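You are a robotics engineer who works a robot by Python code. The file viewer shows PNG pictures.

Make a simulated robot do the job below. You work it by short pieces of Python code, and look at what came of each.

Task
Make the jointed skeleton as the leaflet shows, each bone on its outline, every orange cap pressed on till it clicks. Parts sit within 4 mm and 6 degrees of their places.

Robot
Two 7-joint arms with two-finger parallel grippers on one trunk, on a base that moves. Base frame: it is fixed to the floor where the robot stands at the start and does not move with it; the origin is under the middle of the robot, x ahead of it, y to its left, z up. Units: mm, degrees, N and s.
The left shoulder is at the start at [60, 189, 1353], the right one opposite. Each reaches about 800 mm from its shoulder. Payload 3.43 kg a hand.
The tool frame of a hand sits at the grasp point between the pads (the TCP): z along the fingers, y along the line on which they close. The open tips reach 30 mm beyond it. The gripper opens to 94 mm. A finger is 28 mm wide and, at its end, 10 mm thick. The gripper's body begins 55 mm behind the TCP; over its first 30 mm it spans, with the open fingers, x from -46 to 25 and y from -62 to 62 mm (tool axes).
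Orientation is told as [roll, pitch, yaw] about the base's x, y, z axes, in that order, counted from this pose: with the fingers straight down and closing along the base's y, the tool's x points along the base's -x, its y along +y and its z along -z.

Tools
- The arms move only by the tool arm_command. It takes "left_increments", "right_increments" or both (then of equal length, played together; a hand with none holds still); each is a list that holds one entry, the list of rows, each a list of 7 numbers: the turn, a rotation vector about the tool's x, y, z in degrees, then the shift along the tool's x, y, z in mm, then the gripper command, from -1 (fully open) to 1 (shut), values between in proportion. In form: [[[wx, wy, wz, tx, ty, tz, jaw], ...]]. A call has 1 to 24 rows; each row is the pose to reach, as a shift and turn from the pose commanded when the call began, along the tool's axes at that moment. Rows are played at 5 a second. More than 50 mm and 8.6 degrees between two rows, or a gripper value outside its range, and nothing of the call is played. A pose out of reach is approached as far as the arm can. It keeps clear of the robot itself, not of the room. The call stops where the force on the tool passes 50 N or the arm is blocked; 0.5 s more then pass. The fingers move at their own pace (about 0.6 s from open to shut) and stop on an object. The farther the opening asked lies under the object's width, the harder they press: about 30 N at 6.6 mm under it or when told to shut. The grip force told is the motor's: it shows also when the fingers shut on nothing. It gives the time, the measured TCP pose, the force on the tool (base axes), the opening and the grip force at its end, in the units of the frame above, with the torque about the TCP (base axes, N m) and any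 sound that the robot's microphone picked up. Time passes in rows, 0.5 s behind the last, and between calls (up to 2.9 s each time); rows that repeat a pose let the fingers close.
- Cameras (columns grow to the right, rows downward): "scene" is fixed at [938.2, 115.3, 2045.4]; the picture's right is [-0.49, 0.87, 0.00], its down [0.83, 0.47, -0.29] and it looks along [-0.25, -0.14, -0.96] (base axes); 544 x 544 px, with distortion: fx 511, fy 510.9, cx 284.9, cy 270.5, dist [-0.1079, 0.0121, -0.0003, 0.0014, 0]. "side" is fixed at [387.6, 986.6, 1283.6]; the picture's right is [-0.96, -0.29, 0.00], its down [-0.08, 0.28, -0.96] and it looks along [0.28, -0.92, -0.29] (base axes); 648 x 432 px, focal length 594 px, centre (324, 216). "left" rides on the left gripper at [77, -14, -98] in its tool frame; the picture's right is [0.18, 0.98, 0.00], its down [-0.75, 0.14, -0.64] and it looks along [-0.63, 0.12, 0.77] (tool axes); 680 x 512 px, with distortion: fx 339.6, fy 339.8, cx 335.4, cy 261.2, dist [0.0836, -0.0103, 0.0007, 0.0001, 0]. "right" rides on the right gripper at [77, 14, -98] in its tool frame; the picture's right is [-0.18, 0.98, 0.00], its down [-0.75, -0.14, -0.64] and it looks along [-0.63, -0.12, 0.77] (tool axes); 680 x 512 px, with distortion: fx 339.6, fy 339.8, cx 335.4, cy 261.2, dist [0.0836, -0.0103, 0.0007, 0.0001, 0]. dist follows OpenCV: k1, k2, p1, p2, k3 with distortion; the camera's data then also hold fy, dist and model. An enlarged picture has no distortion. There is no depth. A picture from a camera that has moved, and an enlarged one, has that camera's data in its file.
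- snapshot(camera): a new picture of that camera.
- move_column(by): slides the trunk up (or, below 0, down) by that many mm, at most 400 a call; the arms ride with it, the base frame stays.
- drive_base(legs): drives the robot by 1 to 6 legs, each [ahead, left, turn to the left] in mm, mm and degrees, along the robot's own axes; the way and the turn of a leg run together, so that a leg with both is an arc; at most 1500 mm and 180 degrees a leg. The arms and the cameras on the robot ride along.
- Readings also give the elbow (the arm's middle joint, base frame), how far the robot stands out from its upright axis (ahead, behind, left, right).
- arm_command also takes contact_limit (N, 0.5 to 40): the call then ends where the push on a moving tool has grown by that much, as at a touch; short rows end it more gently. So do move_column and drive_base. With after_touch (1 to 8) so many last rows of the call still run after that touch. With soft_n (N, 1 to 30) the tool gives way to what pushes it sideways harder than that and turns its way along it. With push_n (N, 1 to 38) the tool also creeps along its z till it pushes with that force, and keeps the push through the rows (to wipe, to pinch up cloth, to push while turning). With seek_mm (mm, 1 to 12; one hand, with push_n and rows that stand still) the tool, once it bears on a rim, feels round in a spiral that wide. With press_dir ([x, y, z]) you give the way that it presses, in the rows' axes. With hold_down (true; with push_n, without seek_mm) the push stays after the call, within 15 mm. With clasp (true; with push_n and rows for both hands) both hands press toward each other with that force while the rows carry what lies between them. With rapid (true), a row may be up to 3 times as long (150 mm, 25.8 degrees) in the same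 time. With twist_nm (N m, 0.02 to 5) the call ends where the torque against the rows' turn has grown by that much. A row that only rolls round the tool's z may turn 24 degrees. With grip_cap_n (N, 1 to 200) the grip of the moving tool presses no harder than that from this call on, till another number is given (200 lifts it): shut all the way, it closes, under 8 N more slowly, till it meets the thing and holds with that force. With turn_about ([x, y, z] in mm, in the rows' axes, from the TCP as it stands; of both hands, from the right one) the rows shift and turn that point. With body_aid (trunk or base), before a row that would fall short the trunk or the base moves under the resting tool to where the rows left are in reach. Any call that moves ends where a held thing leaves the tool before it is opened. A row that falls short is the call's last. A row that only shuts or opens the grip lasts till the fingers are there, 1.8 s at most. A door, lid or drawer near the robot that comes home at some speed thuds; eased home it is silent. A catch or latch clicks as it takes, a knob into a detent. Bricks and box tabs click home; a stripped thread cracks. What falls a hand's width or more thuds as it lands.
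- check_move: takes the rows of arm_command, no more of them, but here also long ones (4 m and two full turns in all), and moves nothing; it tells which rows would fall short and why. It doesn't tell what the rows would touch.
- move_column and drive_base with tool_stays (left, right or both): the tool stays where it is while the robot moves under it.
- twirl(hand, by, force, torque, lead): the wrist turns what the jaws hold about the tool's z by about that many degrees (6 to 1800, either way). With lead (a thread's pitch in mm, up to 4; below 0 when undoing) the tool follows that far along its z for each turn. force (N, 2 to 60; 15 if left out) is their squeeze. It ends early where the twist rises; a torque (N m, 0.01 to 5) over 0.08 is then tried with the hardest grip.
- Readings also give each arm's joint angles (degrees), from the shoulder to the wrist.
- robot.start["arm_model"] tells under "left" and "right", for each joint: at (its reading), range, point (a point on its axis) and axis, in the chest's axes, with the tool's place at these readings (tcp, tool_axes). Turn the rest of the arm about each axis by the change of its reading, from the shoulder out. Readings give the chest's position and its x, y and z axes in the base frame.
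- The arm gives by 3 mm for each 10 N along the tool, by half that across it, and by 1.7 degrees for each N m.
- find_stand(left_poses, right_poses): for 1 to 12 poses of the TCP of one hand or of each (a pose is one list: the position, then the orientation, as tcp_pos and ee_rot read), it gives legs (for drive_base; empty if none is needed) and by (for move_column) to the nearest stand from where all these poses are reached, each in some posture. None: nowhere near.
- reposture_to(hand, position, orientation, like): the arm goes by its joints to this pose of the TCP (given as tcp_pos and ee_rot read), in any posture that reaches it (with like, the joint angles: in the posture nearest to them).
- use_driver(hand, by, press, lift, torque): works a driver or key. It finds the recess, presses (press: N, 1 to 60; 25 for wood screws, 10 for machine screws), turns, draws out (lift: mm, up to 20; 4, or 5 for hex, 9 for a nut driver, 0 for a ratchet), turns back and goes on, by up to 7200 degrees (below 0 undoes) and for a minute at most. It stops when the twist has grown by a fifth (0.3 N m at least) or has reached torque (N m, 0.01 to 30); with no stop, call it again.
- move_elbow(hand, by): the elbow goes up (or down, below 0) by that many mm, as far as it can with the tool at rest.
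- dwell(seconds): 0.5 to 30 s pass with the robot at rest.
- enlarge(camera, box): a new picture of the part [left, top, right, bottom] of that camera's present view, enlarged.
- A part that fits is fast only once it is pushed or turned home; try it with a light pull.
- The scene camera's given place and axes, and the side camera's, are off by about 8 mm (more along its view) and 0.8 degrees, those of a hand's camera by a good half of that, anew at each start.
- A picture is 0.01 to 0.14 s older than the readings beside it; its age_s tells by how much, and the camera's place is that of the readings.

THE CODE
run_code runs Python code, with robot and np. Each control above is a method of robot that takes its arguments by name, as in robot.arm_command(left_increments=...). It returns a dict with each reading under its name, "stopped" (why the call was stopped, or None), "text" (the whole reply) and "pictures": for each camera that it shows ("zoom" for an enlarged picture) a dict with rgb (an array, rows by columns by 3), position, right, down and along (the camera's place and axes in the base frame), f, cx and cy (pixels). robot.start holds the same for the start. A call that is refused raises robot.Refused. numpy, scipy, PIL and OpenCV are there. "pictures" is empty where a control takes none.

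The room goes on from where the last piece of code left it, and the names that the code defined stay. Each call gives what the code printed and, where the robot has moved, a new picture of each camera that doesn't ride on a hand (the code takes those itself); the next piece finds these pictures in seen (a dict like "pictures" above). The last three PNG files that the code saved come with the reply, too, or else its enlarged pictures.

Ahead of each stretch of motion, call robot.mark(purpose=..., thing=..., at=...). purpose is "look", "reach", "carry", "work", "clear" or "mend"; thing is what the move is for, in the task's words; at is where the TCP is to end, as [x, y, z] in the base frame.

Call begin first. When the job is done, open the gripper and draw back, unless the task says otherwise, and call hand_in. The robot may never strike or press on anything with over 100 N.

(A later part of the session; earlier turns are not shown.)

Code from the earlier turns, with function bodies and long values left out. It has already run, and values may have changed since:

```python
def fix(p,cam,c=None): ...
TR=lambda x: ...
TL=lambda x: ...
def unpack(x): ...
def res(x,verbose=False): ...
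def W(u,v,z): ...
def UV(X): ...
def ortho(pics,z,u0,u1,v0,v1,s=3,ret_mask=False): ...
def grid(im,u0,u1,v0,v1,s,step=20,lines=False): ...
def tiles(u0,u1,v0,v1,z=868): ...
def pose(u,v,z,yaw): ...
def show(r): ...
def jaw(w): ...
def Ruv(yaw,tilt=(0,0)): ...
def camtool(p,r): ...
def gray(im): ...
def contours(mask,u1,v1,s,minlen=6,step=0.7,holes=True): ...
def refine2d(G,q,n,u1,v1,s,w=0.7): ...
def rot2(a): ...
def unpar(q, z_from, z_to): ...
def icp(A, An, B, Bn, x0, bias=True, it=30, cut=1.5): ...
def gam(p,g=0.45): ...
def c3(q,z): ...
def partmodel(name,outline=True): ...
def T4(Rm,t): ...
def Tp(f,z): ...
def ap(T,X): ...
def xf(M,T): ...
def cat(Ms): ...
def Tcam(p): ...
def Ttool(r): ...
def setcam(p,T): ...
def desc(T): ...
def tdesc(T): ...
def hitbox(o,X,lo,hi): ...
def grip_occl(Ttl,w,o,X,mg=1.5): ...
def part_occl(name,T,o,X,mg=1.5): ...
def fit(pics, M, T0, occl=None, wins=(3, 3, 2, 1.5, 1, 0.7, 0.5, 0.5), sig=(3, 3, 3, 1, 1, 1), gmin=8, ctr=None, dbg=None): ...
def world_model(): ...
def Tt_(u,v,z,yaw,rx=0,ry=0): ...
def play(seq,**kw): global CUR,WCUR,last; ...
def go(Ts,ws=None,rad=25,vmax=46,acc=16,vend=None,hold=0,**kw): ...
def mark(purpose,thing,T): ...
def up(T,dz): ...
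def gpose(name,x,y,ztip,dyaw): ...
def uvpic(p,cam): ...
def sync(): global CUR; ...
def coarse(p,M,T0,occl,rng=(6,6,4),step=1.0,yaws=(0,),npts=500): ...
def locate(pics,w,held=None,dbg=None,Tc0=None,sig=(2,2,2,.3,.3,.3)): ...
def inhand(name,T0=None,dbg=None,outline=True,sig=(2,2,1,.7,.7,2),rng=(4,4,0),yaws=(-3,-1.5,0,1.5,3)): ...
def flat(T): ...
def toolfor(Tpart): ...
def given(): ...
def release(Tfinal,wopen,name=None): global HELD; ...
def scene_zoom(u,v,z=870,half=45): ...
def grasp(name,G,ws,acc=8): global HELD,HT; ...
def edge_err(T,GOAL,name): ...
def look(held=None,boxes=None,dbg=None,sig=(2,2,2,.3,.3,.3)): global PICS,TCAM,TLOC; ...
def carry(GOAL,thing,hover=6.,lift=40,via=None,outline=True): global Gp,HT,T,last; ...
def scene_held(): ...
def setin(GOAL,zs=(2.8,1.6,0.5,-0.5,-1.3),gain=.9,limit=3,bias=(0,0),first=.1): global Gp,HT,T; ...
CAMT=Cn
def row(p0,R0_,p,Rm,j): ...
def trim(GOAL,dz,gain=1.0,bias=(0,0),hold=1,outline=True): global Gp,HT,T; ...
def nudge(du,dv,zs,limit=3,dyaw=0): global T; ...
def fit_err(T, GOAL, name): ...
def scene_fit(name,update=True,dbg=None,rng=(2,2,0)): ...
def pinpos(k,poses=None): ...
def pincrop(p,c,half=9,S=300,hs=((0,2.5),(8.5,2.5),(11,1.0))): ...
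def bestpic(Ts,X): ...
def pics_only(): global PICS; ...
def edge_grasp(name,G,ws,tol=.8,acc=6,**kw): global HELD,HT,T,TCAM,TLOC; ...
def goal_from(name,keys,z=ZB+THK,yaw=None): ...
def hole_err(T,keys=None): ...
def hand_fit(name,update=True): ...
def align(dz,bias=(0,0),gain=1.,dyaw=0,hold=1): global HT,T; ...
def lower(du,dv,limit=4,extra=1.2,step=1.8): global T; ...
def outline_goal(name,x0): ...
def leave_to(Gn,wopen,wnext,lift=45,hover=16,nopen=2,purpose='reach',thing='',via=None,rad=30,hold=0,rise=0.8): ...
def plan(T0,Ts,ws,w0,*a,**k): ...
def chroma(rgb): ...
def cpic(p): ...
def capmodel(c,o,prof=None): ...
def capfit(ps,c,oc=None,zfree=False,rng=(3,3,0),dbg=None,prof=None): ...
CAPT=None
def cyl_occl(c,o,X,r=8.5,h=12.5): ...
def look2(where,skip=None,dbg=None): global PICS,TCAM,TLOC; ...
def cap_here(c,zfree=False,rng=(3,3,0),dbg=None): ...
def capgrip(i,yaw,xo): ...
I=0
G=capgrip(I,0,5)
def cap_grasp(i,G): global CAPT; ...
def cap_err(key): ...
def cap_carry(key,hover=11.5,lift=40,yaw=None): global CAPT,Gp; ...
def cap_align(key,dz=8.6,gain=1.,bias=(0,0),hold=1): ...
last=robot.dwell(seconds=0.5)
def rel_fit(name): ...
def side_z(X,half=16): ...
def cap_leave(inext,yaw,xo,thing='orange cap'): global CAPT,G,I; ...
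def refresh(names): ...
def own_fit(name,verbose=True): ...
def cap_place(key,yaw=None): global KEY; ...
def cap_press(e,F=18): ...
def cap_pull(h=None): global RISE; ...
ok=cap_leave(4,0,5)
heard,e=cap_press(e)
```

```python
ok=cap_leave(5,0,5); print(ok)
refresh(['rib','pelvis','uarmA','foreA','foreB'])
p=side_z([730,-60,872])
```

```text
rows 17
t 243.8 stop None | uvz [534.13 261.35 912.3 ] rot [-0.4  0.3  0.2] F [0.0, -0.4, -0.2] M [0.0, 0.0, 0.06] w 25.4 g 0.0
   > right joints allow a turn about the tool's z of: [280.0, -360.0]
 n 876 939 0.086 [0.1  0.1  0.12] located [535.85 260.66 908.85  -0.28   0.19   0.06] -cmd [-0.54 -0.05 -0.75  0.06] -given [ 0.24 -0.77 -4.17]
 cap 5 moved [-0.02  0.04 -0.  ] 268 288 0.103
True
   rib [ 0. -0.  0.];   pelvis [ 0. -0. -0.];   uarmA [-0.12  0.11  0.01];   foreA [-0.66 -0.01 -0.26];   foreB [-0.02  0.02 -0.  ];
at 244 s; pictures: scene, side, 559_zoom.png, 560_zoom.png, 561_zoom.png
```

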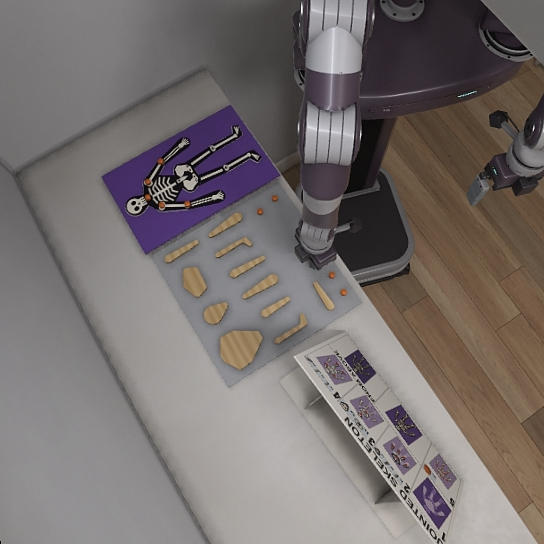

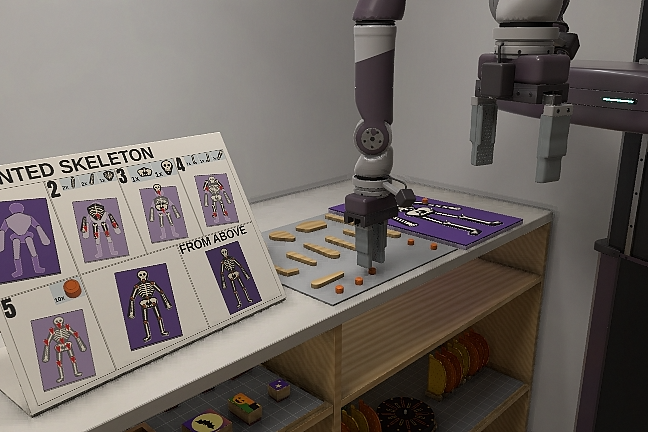

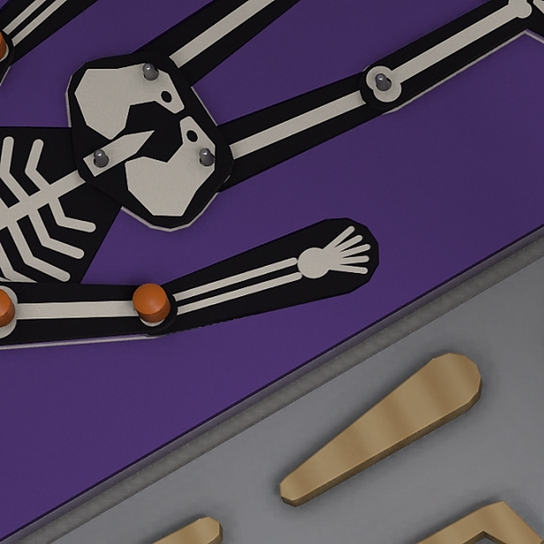

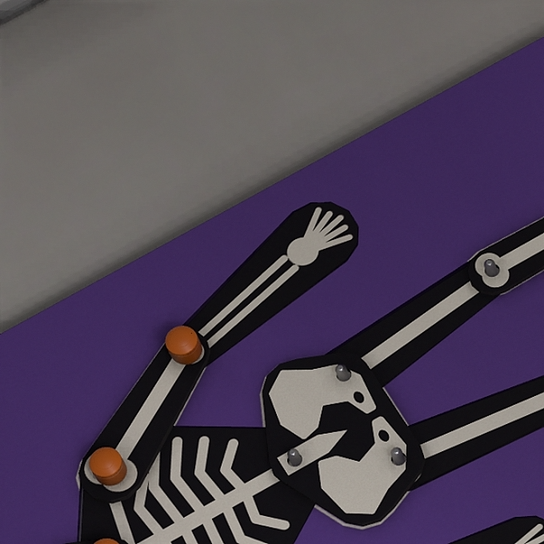

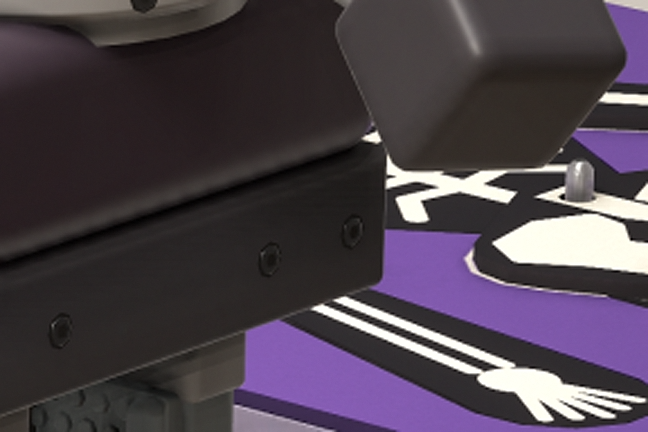

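```python
cap_grasp(I,G)
if 11<last['right_gripper_width']<15:
    e=cap_place('waist'); print(e)
```

```text
t 246.2 stop None | uvz [535.21 262.49 896.  ] rot [0.  0.1 0.2] F [-0.5, 0.9, -0.3] M [0.02, -0.01, -0.02] w 12.8 g 28.9
   > right joints allow a turn about the tool's z of: [280.0, -360.0]
 n 795 844 0.075 [0.07 0.08 0.1 ] located [536.31 261.24 893.41   0.04  -0.1    0.15] -cmd [-0.06  0.48 -0.19  0.09] -given [-0.06  0.8  -2.78]
 cap in tool [ 4.1   0.09 32.31] 88 102 0.046
rows 18
t 250.5 stop None | uvz [706.36 -99.42 919.8 ] rot [0.1 0.1 0.2] F [-0.3, -0.5, -0.7] M [-0.03, 0.0, 0.03] w 12.8 g 29.0
   > right joints allow a turn about the tool's z of: [190.0, -150.0]
 n 2525 2630 0.051 [0.04 0.04 0.03] located [ 708.09 -102.44  916.27    0.19   -0.      0.06] -cmd [-0.64 -0.84  0.37 -0.08] -given [-0.05 -1.56 -2.59]
 slip in hand [-0.21  0.06  0.  ] 82 102
 cap-pin (z above the bone) [-0.43 -0.67 11.87]
  own rib [-0.07  0.03 -0.11] 118 118 [0.05 0.16 0.17] 
 cap-pin (z above the bone) [-0.36 -0.84 11.87]
t 251.2 stop None | uvz [707.42 -99.08 916.  ] rot [0.1 0.2 0.3] F [-0.4, 0.6, 0.5] M [0.0, -0.03, 0.02] w 12.8 g 28.8
   > right joints allow a turn about the tool's z of: [190.0, -150.0]
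 n 2493 2588 0.051 [0.04 0.04 0.03] located [ 709.11 -100.78  912.97    0.18    0.04    0.08] -cmd [ 0.66  0.82 -0.24  0.02] -given [ 0.43 -0.68 -3.07]
 cap-pin (z above the bone) [0.64 0.82 8.57]
  own rib [-0.01 -0.03 -0.01] 121 121 [0.06 0.11 0.22] 
 cap-pin (z above the bone) [0.65 0.84 8.57]
[0.65 0.84 8.57]
at 251 s; pictures: scene, side, 565_zoom.png, 568_zoom.png, 571_zoom.png
```

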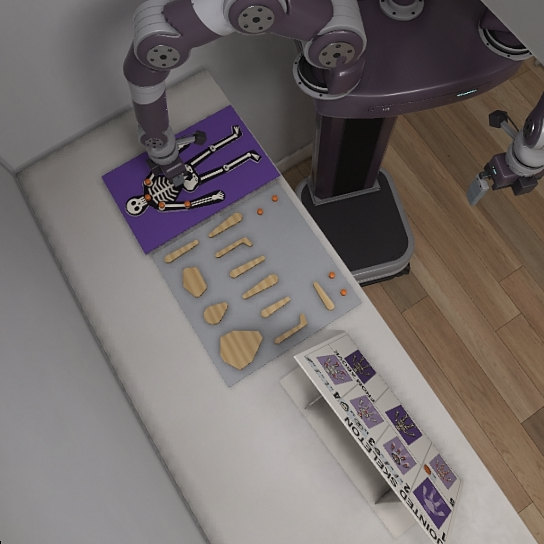

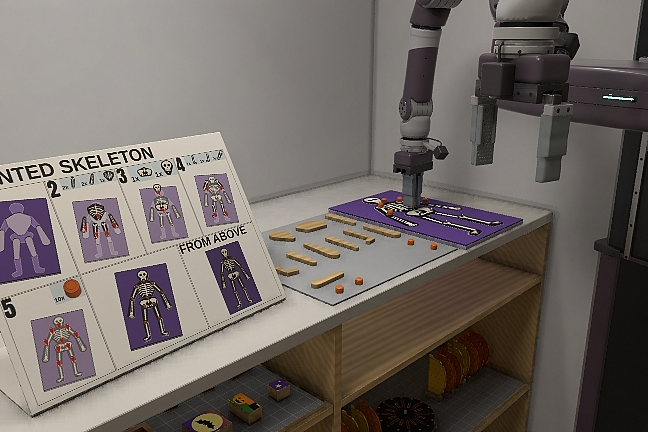

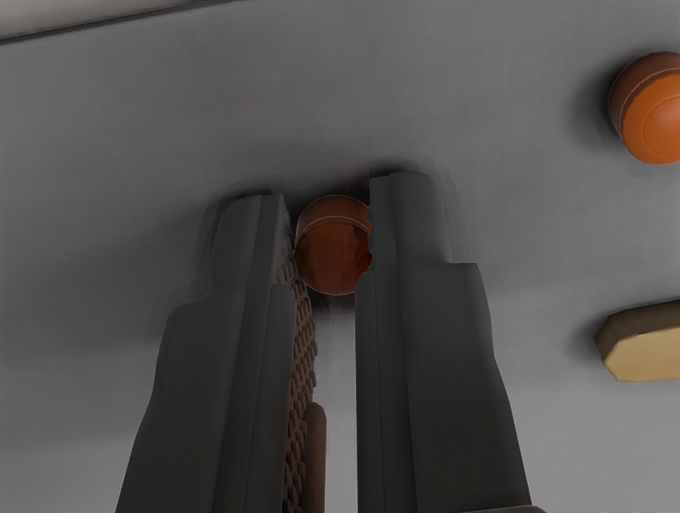

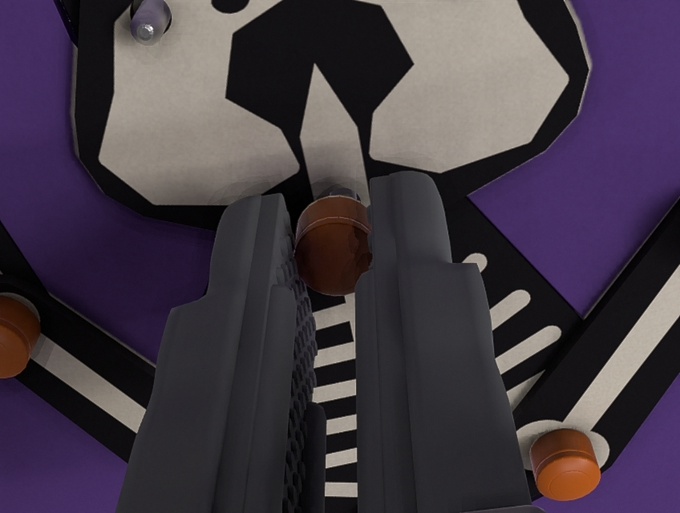

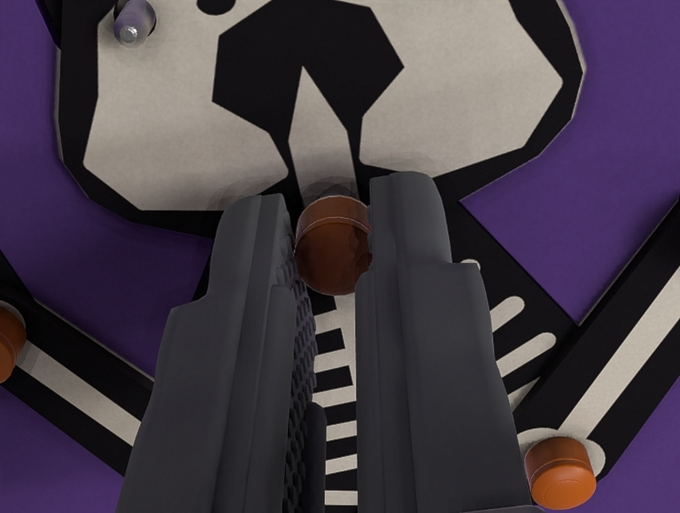

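```python
heard,e=cap_press(e)
if heard and 'snap' in str(heard): cap_pull(1.6+0.33*max(0,last['right_wrist_force'][2])); print(CAPT)
```

```text
t 254.1 stop stopped in row 12 (right hand): the force on the tool changed by as much as was asked; the commanded pose now lies on the row's line, as far along as the tool got | uvz [707.03 -99.41 907.4 ] rot [0.1 0.1 0.3] F [1.1, -0.3, 2.7] M [0.01, -0.03, 0.03] w 12.8 g 28.5
   > right joints allow a turn about the tool's z of: [190.0, -150.0]
   > heard: snap
   > stopped in row 12 (right hand): the force on the tool changed by as much as was asked; the commanded pose now lies on the row's line, as far along as the tool got
 n 2359 2472 0.059 [0.03 0.03 0.03] located [ 708.97 -102.07  904.43    0.16    0.04    0.12] -cmd [ 0.31 -0.7  16.96  0.03] -given [ 0.61 -0.47 -3.08]
 cap-pin (z above the bone) [ 0.51 -0.46  0.02]
 slip [ 0.   -0.11 -0.  ] heard snap
t 254.7 stop None | uvz [ 706.78 -100.22  907.6 ] rot [ 0.  -0.1  0.2] F [3.2, -1.3, -1.2] M [-0.02, -0.11, 0.0] w 12.8 g 28.8
   > right joints allow a turn about the tool's z of: [190.0, -150.0]
 n 2359 2495 0.087 [0.04 0.04 0.03] located [ 708.7  -102.08  904.83    0.01    0.04    0.1 ] -cmd [-0.27 -0.01 -2.09 -0.02] -given [ 0.65 -0.32 -3.27]
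tool rose 0.2 0.41 pin foot in tool frame [ 4.34  0.12 35.28] [ 4.19  0.09 35.52] bone rose [-0.13 -0.13  0.17] None
[ 3.89  0.15 32.31]
at 255 s; pictures: scene, side, 575_zoom.png, 578_zoom.png
```

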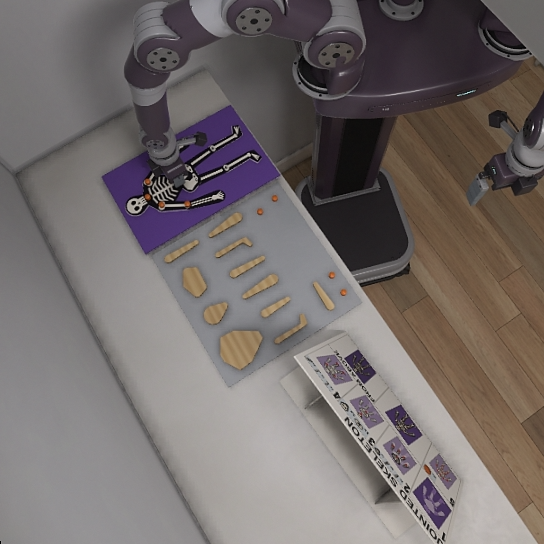

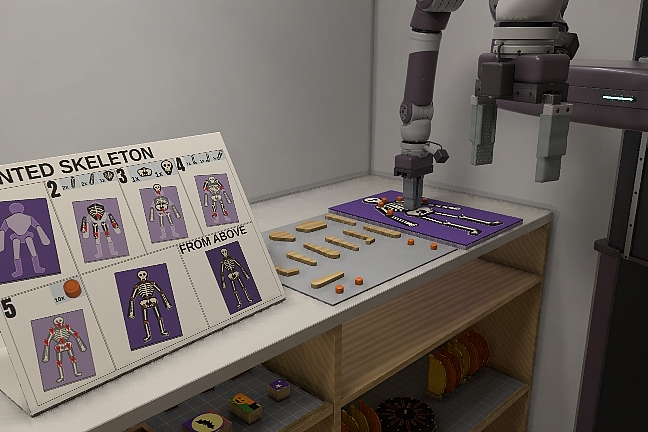

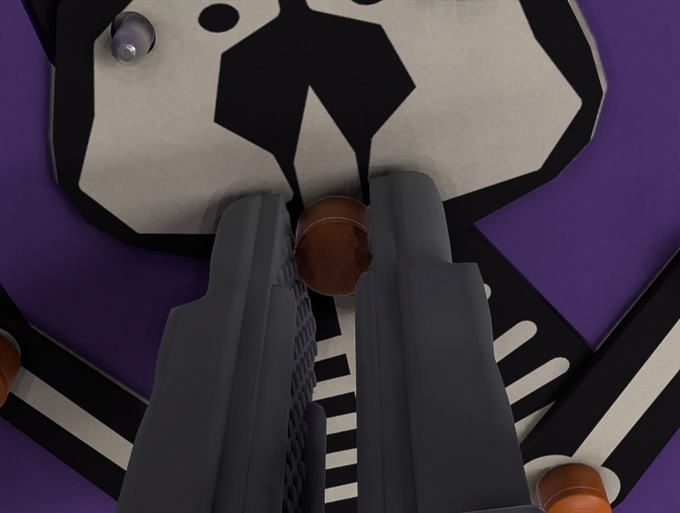

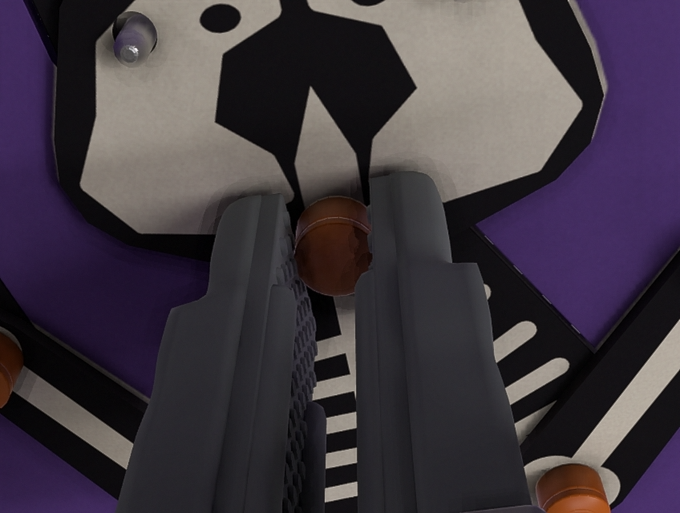

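```python
ok=cap_leave(6,0,5); print(ok)
refresh(['rib','skull','pelvis','uarmA','uarmB','foreA','foreB','thighA','thighB'])
p=scene_zoom(720,-100)
```

```text
rows 20
t 259.8 stop None | uvz [521.77 365.32 912.  ] rot [-0.1  0.  -0.2] F [0.7, -0.1, 0.3] M [0.03, -0.02, 0.0] w 25.9 g 0.0
   > right joints allow a turn about the tool's z of: [100.0, -240.0]
 n 446 454 0.064 [0.43 0.41 0.6 ] located [523.31 366.01 909.73  -0.22   0.04  -0.41] -cmd [ 0.55  2.39  0.13 -0.41] -given [-1.66  0.47 -3.71]
 cap 6 moved [-0.13  0.39 -0.  ] 256 286 0.103
True
   rib [ 0.02 -0.56  0.27];   skull [-0.39 -0.62  0.51];   pelvis [ 0.06 -0.3  -0.33];   uarmA [-0.11 -0.46 -0.39];   uarmB [ 0.21 -0.64 -0.33];   foreA [-0.01 -0.   -0.  ];   foreB [-0. -0. -0.];   thighA [ 0.02 -0.21 -0.25];   thighB [-0.02 -0.2  -0.27];
at 260 s; pictures: scene, side, 590_zoom.png, 591_zoom.png, 592_zoom.png
```

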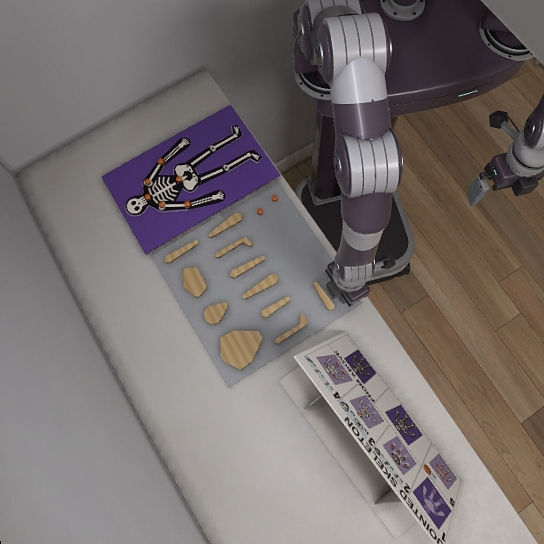

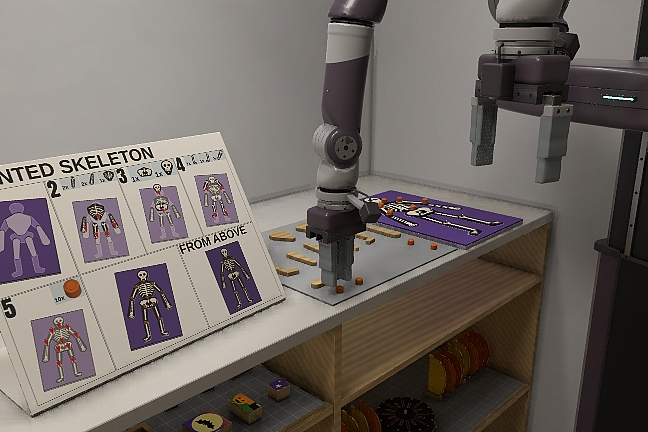

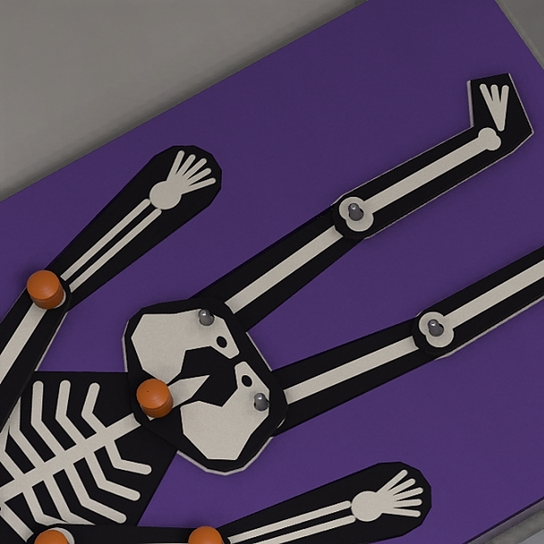

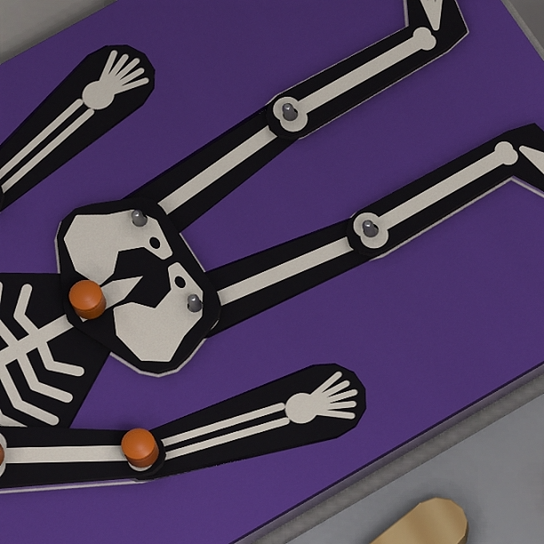

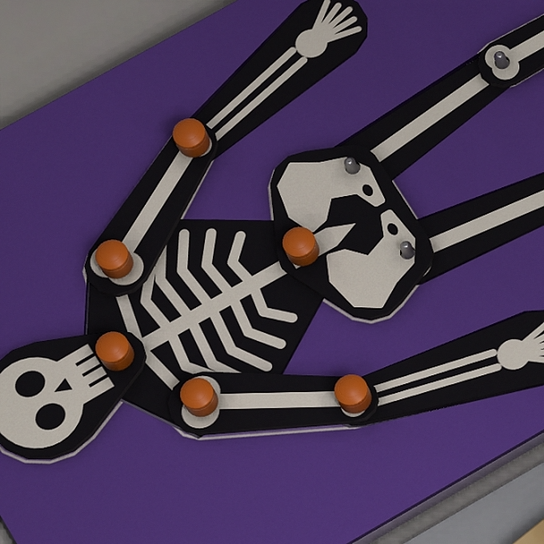

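```python
cap_grasp(I,G)
if 11<last['right_gripper_width']<15:
    e=cap_place('hipR'); print(e)
```

```text
t 261.9 stop None | uvz [520.14 362.64 894.9 ] rot [ 0.2 -0.2 -0.2] F [0.3, -0.4, -0.7] M [-0.05, -0.01, -0.02] w 13.1 g 28.5
   > right joints allow a turn about the tool's z of: [100.0, -240.0]
 n 317 324 0.062 [0.5  0.41 0.63] located [521.47 362.74 892.61   0.18  -0.16  -0.4 ] -cmd [-1.16 -1.27 -0.99  0.01] -given [-0.94  1.37 -2.89]
 cap in tool [ 4.35 -0.   31.5 ] 93 108 0.045
rows 20
t 266.5 stop None | uvz [ 673.5  -125.16  919.4 ] rot [-0.1  0.  -0.1] F [0.1, -0.2, -1.7] M [0.02, 0.01, -0.01] w 13.1 g 28.9
   > right joints allow a turn about the tool's z of: [200.0, -140.0]
 n 2624 2770 0.062 [0.04 0.04 0.03] located [ 674.72 -127.35  916.48    0.04   -0.17   -0.34] -cmd [ 3.56 -1.74  1.37  0.06] -given [-1.38 -1.8  -2.23]
 slip in hand [-0.19  0.1   0.  ] 97 106
 cap-pin (z above the bone) [ 3.84 -1.63 12.86]
  own thighA [ 0.   -0.09 -0.04] 219 219 [0.02 0.03 0.11] 
 cap-pin (z above the bone) [ 3.84 -1.54 12.86]
t 267.3 stop None | uvz [ 667.96 -123.92  915.8 ] rot [-0.1  0.   0. ] F [-0.2, -0.1, 0.0] M [-0.02, 0.0, 0.02] w 13.1 g 28.7
   > right joints allow a turn about the tool's z of: [200.0, -140.0]
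 n 2474 2600 0.054 [0.05 0.04 0.03] located [ 670.37 -124.61  912.7     0.07   -0.2    -0.3 ] -cmd [-0.51  1.2   0.28  0.04] -given [-1.76 -1.39 -2.3 ]
 cap-pin (z above the bone) [-0.5   1.21  9.08]
  own thighA [-0.   -0.02  0.02] 253 253 [0.02 0.03 0.1 ] 
 cap-pin (z above the bone) [-0.49  1.23  9.08]
t 268.0 stop None | uvz [ 668.54 -123.95  914.5 ] rot [-0.1  0.   0. ] F [0.8, -0.3, 0.0] M [0.03, 0.02, 0.02] w 13.1 g 29.2
   > right joints allow a turn about the tool's z of: [200.0, -140.0]
 n 2434 2554 0.052 [0.05 0.03 0.03] located [ 670.98 -125.37  911.25    0.08   -0.17   -0.29] -cmd [ 0.16  0.36 -0.66  0.01] -given [-1.34 -1.07 -3.46]
 cap-pin (z above the bone) [0.1  0.49 7.64]
  own thighA [-0.   -0.01  0.01] 251 251 [0.02 0.03 0.1 ] 
 cap-pin (z above the bone) [0.1  0.5  7.64]
[0.1  0.5  7.64]
at 268 s; pictures: scene, side, 599_zoom.png, 602_zoom.png, 605_zoom.png
```

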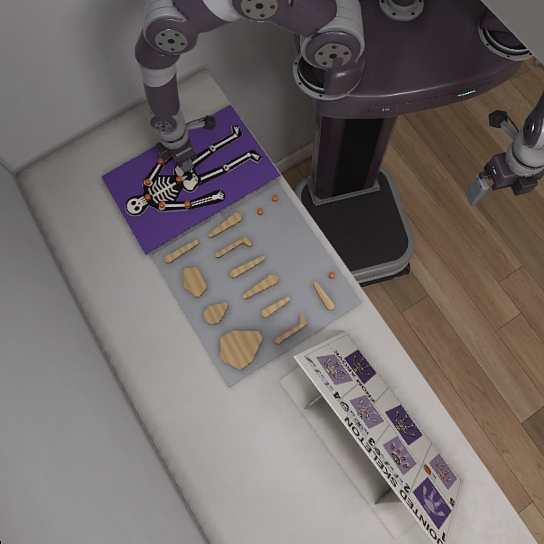

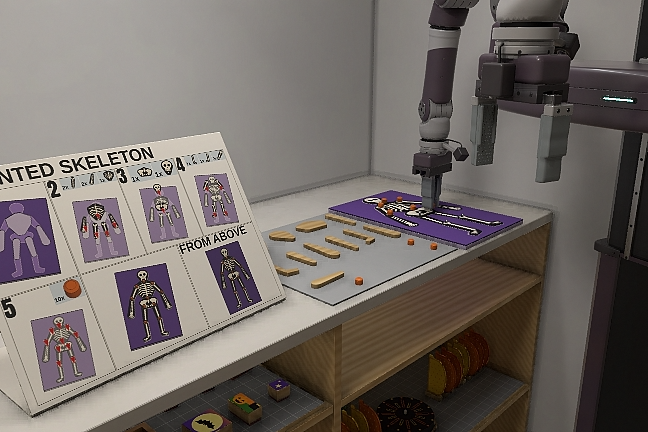

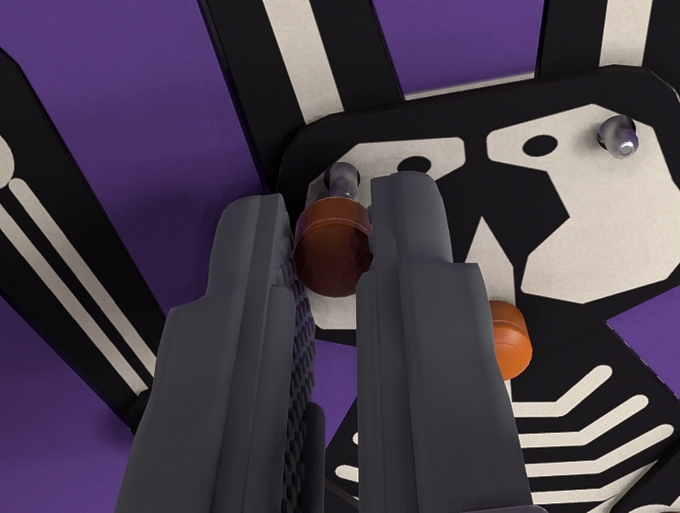

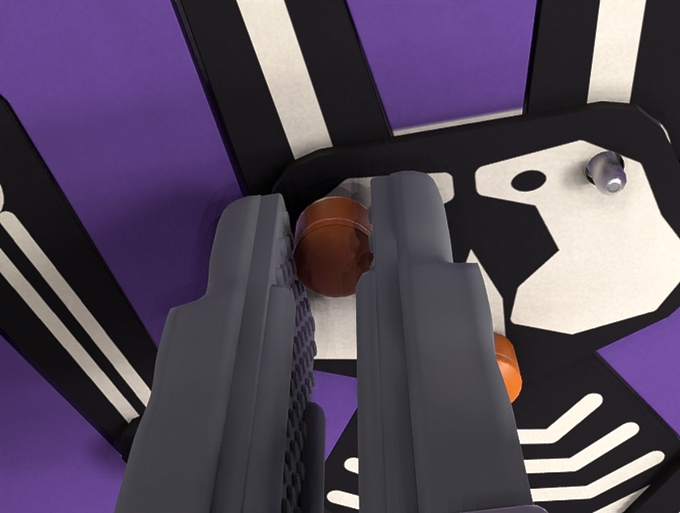

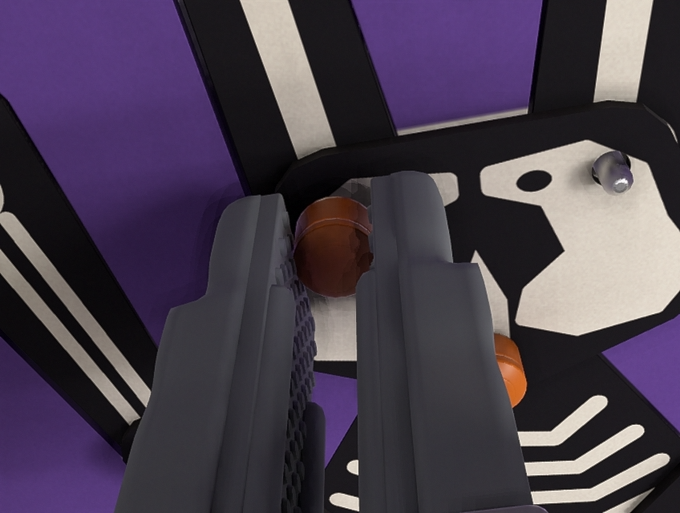

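```python
heard,e=cap_press(e)
if heard and 'snap' in str(heard): cap_pull(1.7+0.33*max(0,last['right_wrist_force'][2])); print(CAPT)
```

```text
t 270.8 stop stopped in row 11 (right hand): the force on the tool changed by as much as was asked; the commanded pose now lies on the row's line, as far along as the tool got | uvz [ 671.2  -124.46  907.4 ] rot [-0.1 -0.1  0. ] F [1.2, 0.2, 3.0] M [0.01, -0.01, 0.02] w 13.1 g 28.8
   > right joints allow a turn about the tool's z of: [200.0, -140.0]
   > heard: snap
   > stopped in row 11 (right hand): the force on the tool changed by as much as was asked; the commanded pose now lies on the row's line, as far along as the tool got
 n 2200 2363 0.056 [0.04 0.04 0.03] located [ 672.31 -126.24  903.18    0.1    -0.11   -0.35] -cmd [ 1.4  -0.52 15.92 -0.06] -given [-0.35 -1.04 -2.38]
 cap-pin (z above the bone) [ 1.4  -0.36 -0.43]
 slip [ 0.29 -0.25 -0.  ] heard snap
t 271.4 stop None | uvz [ 668.64 -124.35  908.  ] rot [-0.1  0.  -0.1] F [0.5, 0.3, -0.8] M [0.01, -0.01, 0.0] w 13.1 g 28.0
   > right joints allow a turn about the tool's z of: [200.0, -140.0]
 n 2212 2361 0.071 [0.05 0.04 0.03] located [ 670.97 -126.18  904.02    0.06   -0.24   -0.33] -cmd [-1.34  0.06 -1.84  0.02] -given [-1.43 -0.86 -2.79]
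tool rose 0.6 0.85 pin foot in tool frame [ 5.47  0.05 33.58] [ 4.17  0.09 34.25] bone rose [0.04 0.07 0.17] None
[ 4.17  0.09 31.5 ]
at 271 s; pictures: scene, side, 609_zoom.png, 612_zoom.png
```

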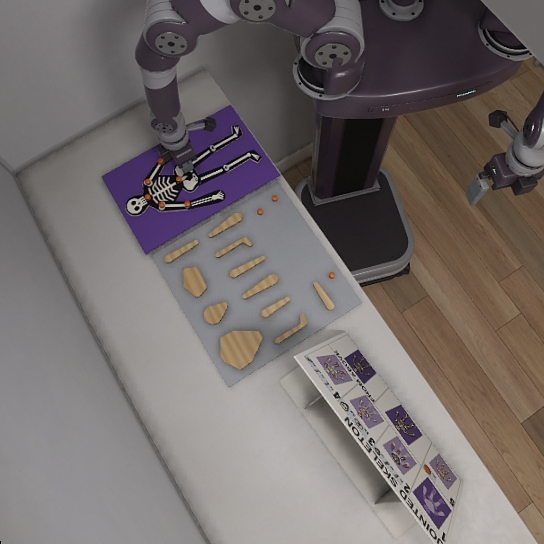

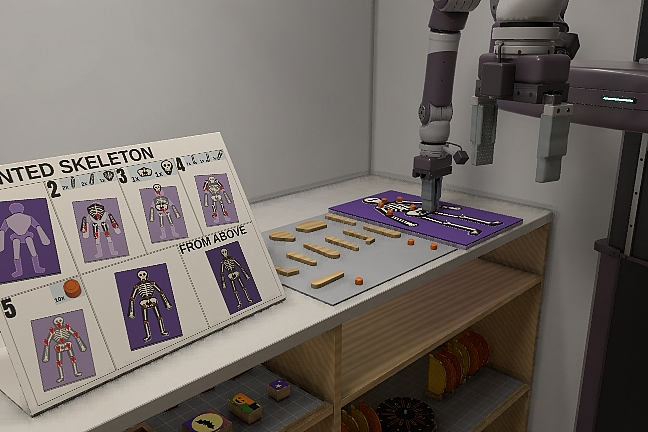

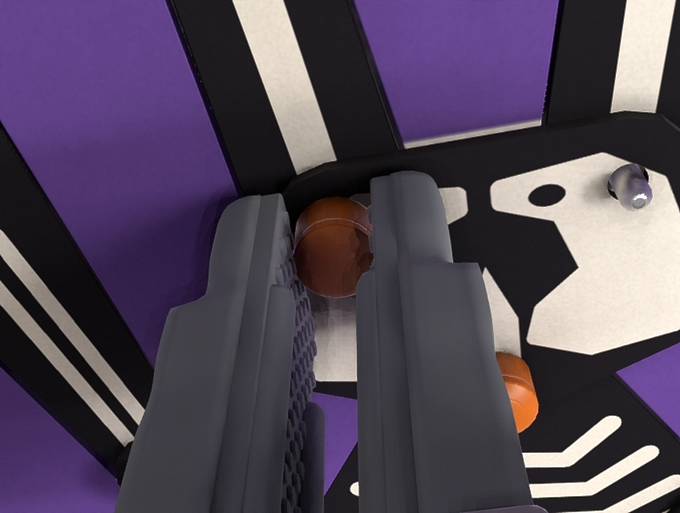

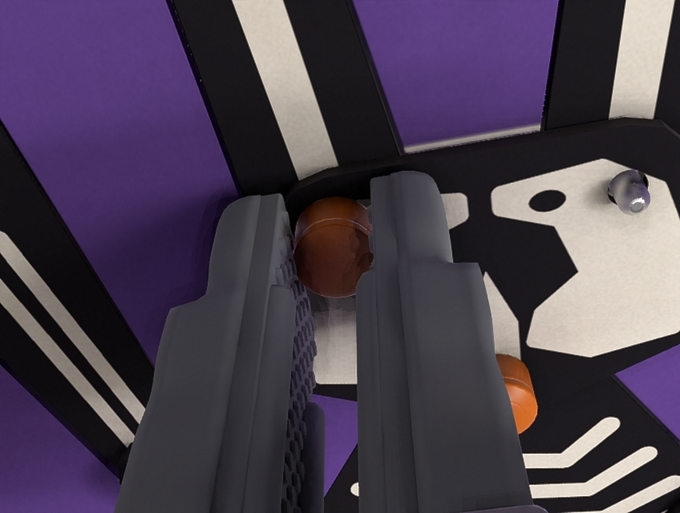

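```python
ok=cap_leave(7,0,5); print(ok)
refresh(['rib','pelvis','thighA','thighB','shinR','shinL'])
p=side_z([660,-100,872])
```

```text
rows 19
t 276.5 stop None | uvz [519.46 313.01 912.3 ] rot [-0.1  0.1  0.3] F [-0.1, 0.2, 0.7] M [0.02, 0.0, -0.03] w 25.9 g 0.0
   > right joints allow a turn about the tool's z of: [270.0, -360.0]
 n 225 227 0.111 [0.64 0.33 0.75] located [519.68 312.96 910.05   0.01   0.01   0.24] -cmd [-2.6  -0.57  0.45  0.24] -given [-1.04  0.   -2.28]
 cap 7 moved [-0.2  -0.13 -0.  ] 277 288 0.092
True
   rib [ 0.02  0.02 -0.07];   pelvis [-0.12  0.25  0.07];   thighA [-0.01 -0.05  0.19];   thighB [-0.    0.01 -0.  ];   shinR [-0.03  0.07 -0.04];   shinL [ 0.15 -0.    0.01];
at 277 s; pictures: scene, side, 621_zoom.png, 622_zoom.png, 623_zoom.png
```

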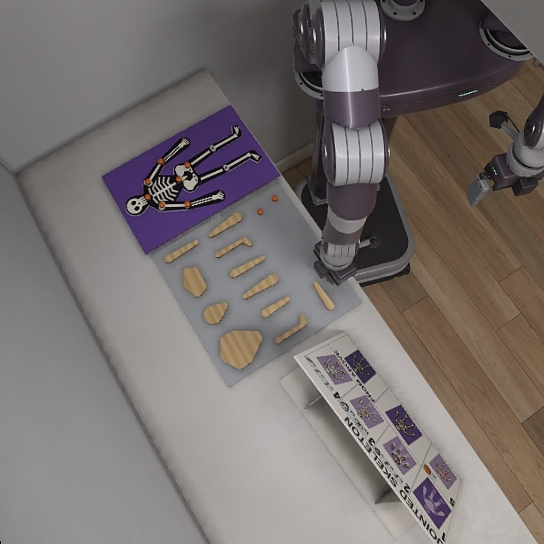

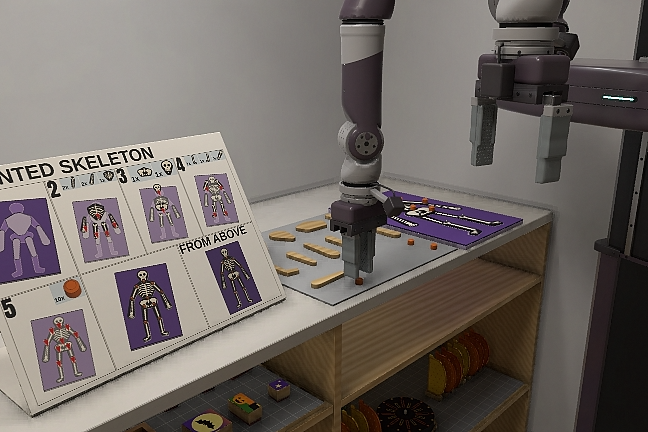

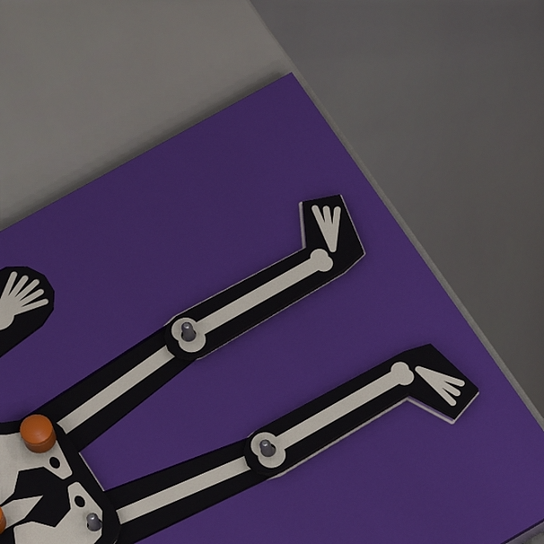

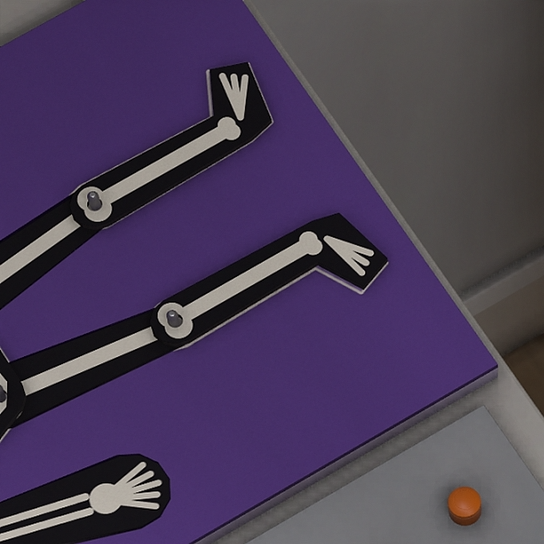

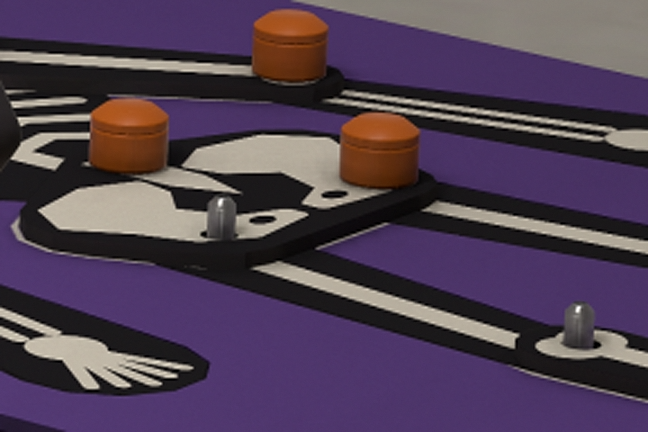

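```python
cap_grasp(I,up(G,.5))
```

```text
t 279.0 stop None | uvz [520.59 314.07 897.1 ] rot [-0.3  0.3  0.3] F [-0.2, 0.7, -0.2] M [0.03, -0.04, -0.03] w 13.2 g 29.5
   > right joints allow a turn about the tool's z of: [270.0, -360.0]
 n 174 182 0.077 [0.6  0.3  0.64] located [522.13 314.61 895.18  -0.2    0.18   0.31] -cmd [0.05 1.21 1.08 0.07] -given [-2.46  0.09 -0.73]
 cap in tool [ 4.01 -0.14 34.1 ] 113 114 0.039
at 279 s; pictures: scene, side, 627_zoom.png
```

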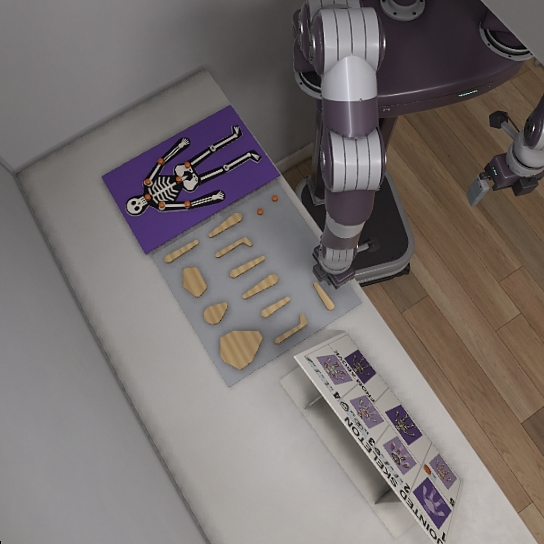

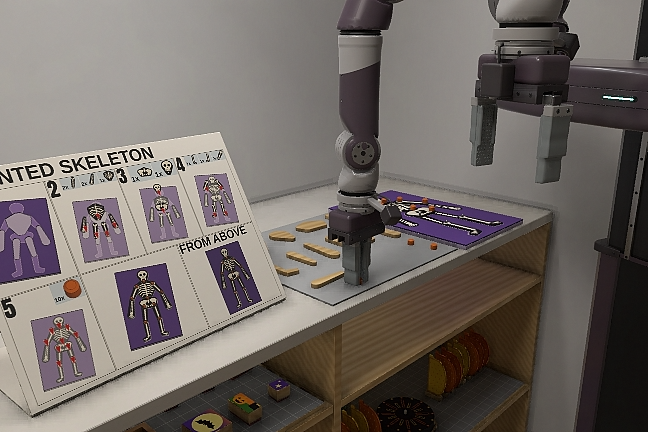

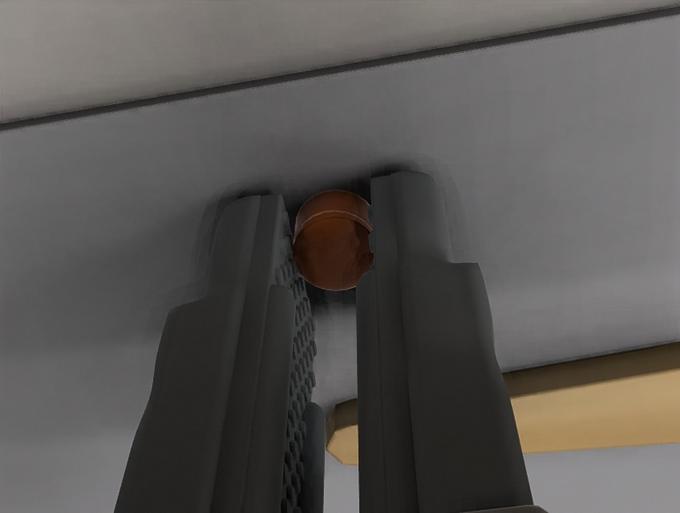

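```python
o=CAMT[:3,3]; ctr=CAPT+[0,0,-7]; d=(ctr-o)/(ctr-o)[2]; CAPT=CAPT+d*(32.9-CAPT[2]); print(CAPT)
if 11<last['right_gripper_width']<15:
    e=cap_place('hipL'); print(e)
```

```text
[ 4.71  0.   32.9 ]
rows 18
t 283.3 stop None | uvz [670.38 -77.55 919.  ] rot [-0.1  0.1  0.4] F [0.4, 0.6, 0.2] M [0.03, 0.0, -0.01] w 13.2 g 29.7
   > right joints allow a turn about the tool's z of: [360.0, -310.0]
 n 2344 2421 0.056 [0.05 0.04 0.04] located [671.86 -79.69 915.36  -0.08  -0.24   0.19] -cmd [ 0.62 -1.99 -1.14 -0.12] -given [-1.6  -1.11 -2.37]
 slip in hand [-0.14  0.03  0.  ] 108 110
 cap-pin (z above the bone) [ 0.9  -2.   10.34]
  own thighB [0.   0.04 0.01] 226 226 [0.02 0.03 0.11] 
 cap-pin (z above the bone) [ 0.9  -2.04 10.34]
t 284.2 stop None | uvz [669.62 -75.69 917.2 ] rot [-0.1  0.1  0.5] F [-0.3, -0.3, -0.2] M [-0.04, -0.01, 0.0] w 13.2 g 28.9
   > right joints allow a turn about the tool's z of: [360.0, -310.0]
 n 2379 2463 0.052 [0.05 0.04 0.04] located [670.43 -77.18 914.51  -0.1   -0.24   0.18] -cmd [-0.53  0.48  0.69 -0.01] -given [-0.66 -1.42 -2.55]
 cap-pin (z above the bone) [-0.53  0.47  9.49]
  own thighB [-0.    0.01 -0.01] 238 238 [0.02 0.03 0.11] 
 cap-pin (z above the bone) [-0.53  0.46  9.49]
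[-0.53  0.46  9.49]
at 284 s; pictures: scene, side, 631_zoom.png, 634_zoom.png
```

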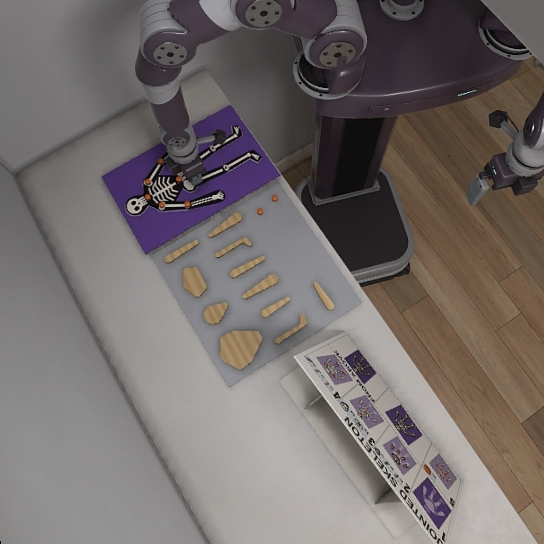

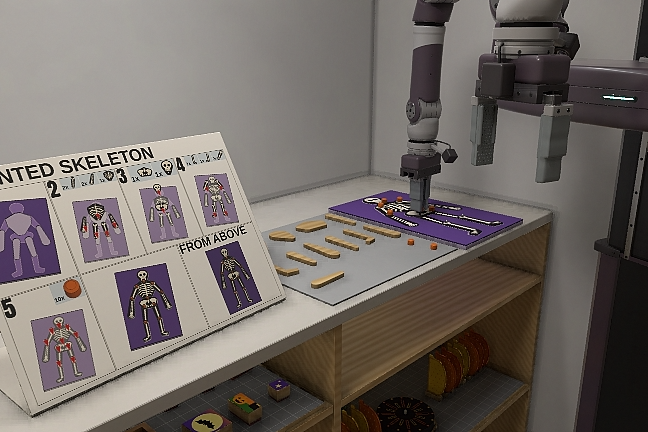

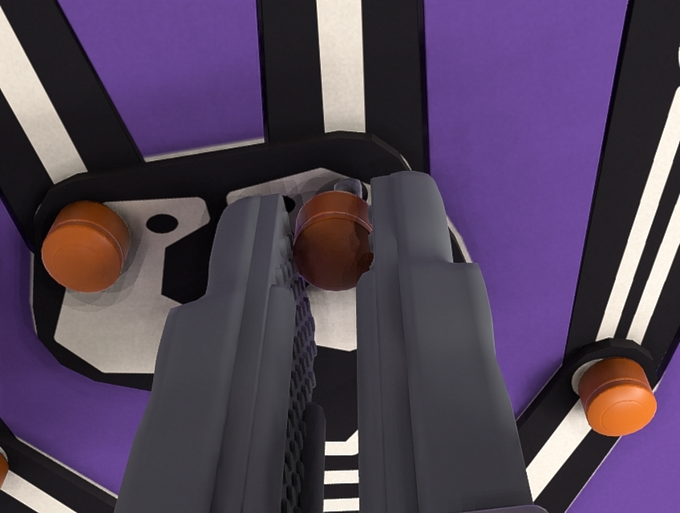

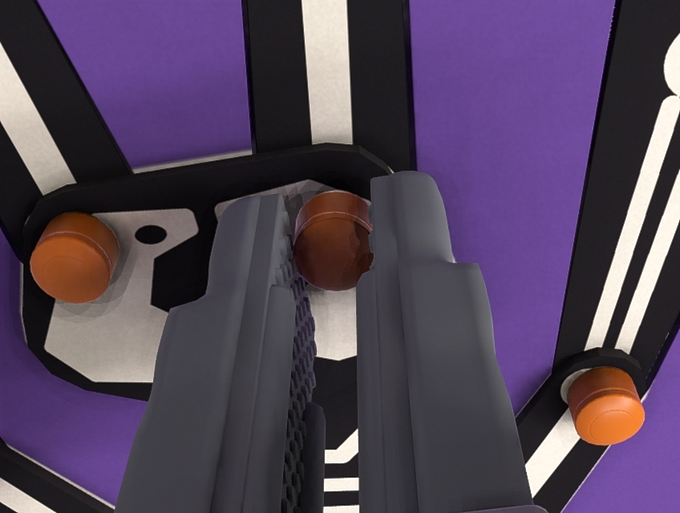

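```python
heard,e=cap_press(e)
if heard and 'snap' in str(heard): cap_pull(1.9+0.33*max(0,last['right_wrist_force'][2])); print(CAPT)
```

```text
t 287.0 stop stopped in row 12 (right hand): the force on the tool changed by as much as was asked; the commanded pose now lies on the row's line, as far along as the tool got | uvz [670.85 -75.04 907.9 ] rot [-0.2  0.   0.5] F [1.4, -0.5, 2.7] M [-0.01, -0.06, -0.01] w 13.2 g 29.5
   > right joints allow a turn about the tool's z of: [360.0, -310.0]
   > heard: snap
   > stopped in row 12 (right hand): the force on the tool changed by as much as was asked; the commanded pose now lies on the row's line, as far along as the tool got
 n 2189 2286 0.079 [0.05 0.04 0.04] located [672.39 -77.24 904.53   0.07  -0.12   0.28] -cmd [ 1.58  0.26 15.52  0.1 ] -given [ 0.45 -1.4  -3.81]
 cap-pin (z above the bone) [ 1.36  0.48 -0.48]
 slip [0.13 0.32 0.  ] heard snap
t 287.9 stop None | uvz [670.08 -74.65 908.5 ] rot [-0.2  0.   0.4] F [-0.1, -0.1, -1.7] M [0.02, -0.04, 0.0] w 13.2 g 29.4
   > right joints allow a turn about the tool's z of: [360.0, -310.0]
 n 2113 2280 0.073 [0.05 0.04 0.04] located [671.22 -77.1  906.27  -0.11  -0.33   0.17] -cmd [-1.17  0.14 -1.05 -0.11] -given [-0.55 -0.39 -2.78]
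tool rose 0.6 1.74 pin foot in tool frame [ 5.87  0.15 35.2 ] [ 4.8  -0.03 36.62] bone rose [ 0.04 -0.14  0.31] None
[ 4.57  0.04 32.9 ]
at 288 s; pictures: scene, side, 638_zoom.png, 641_zoom.png
```

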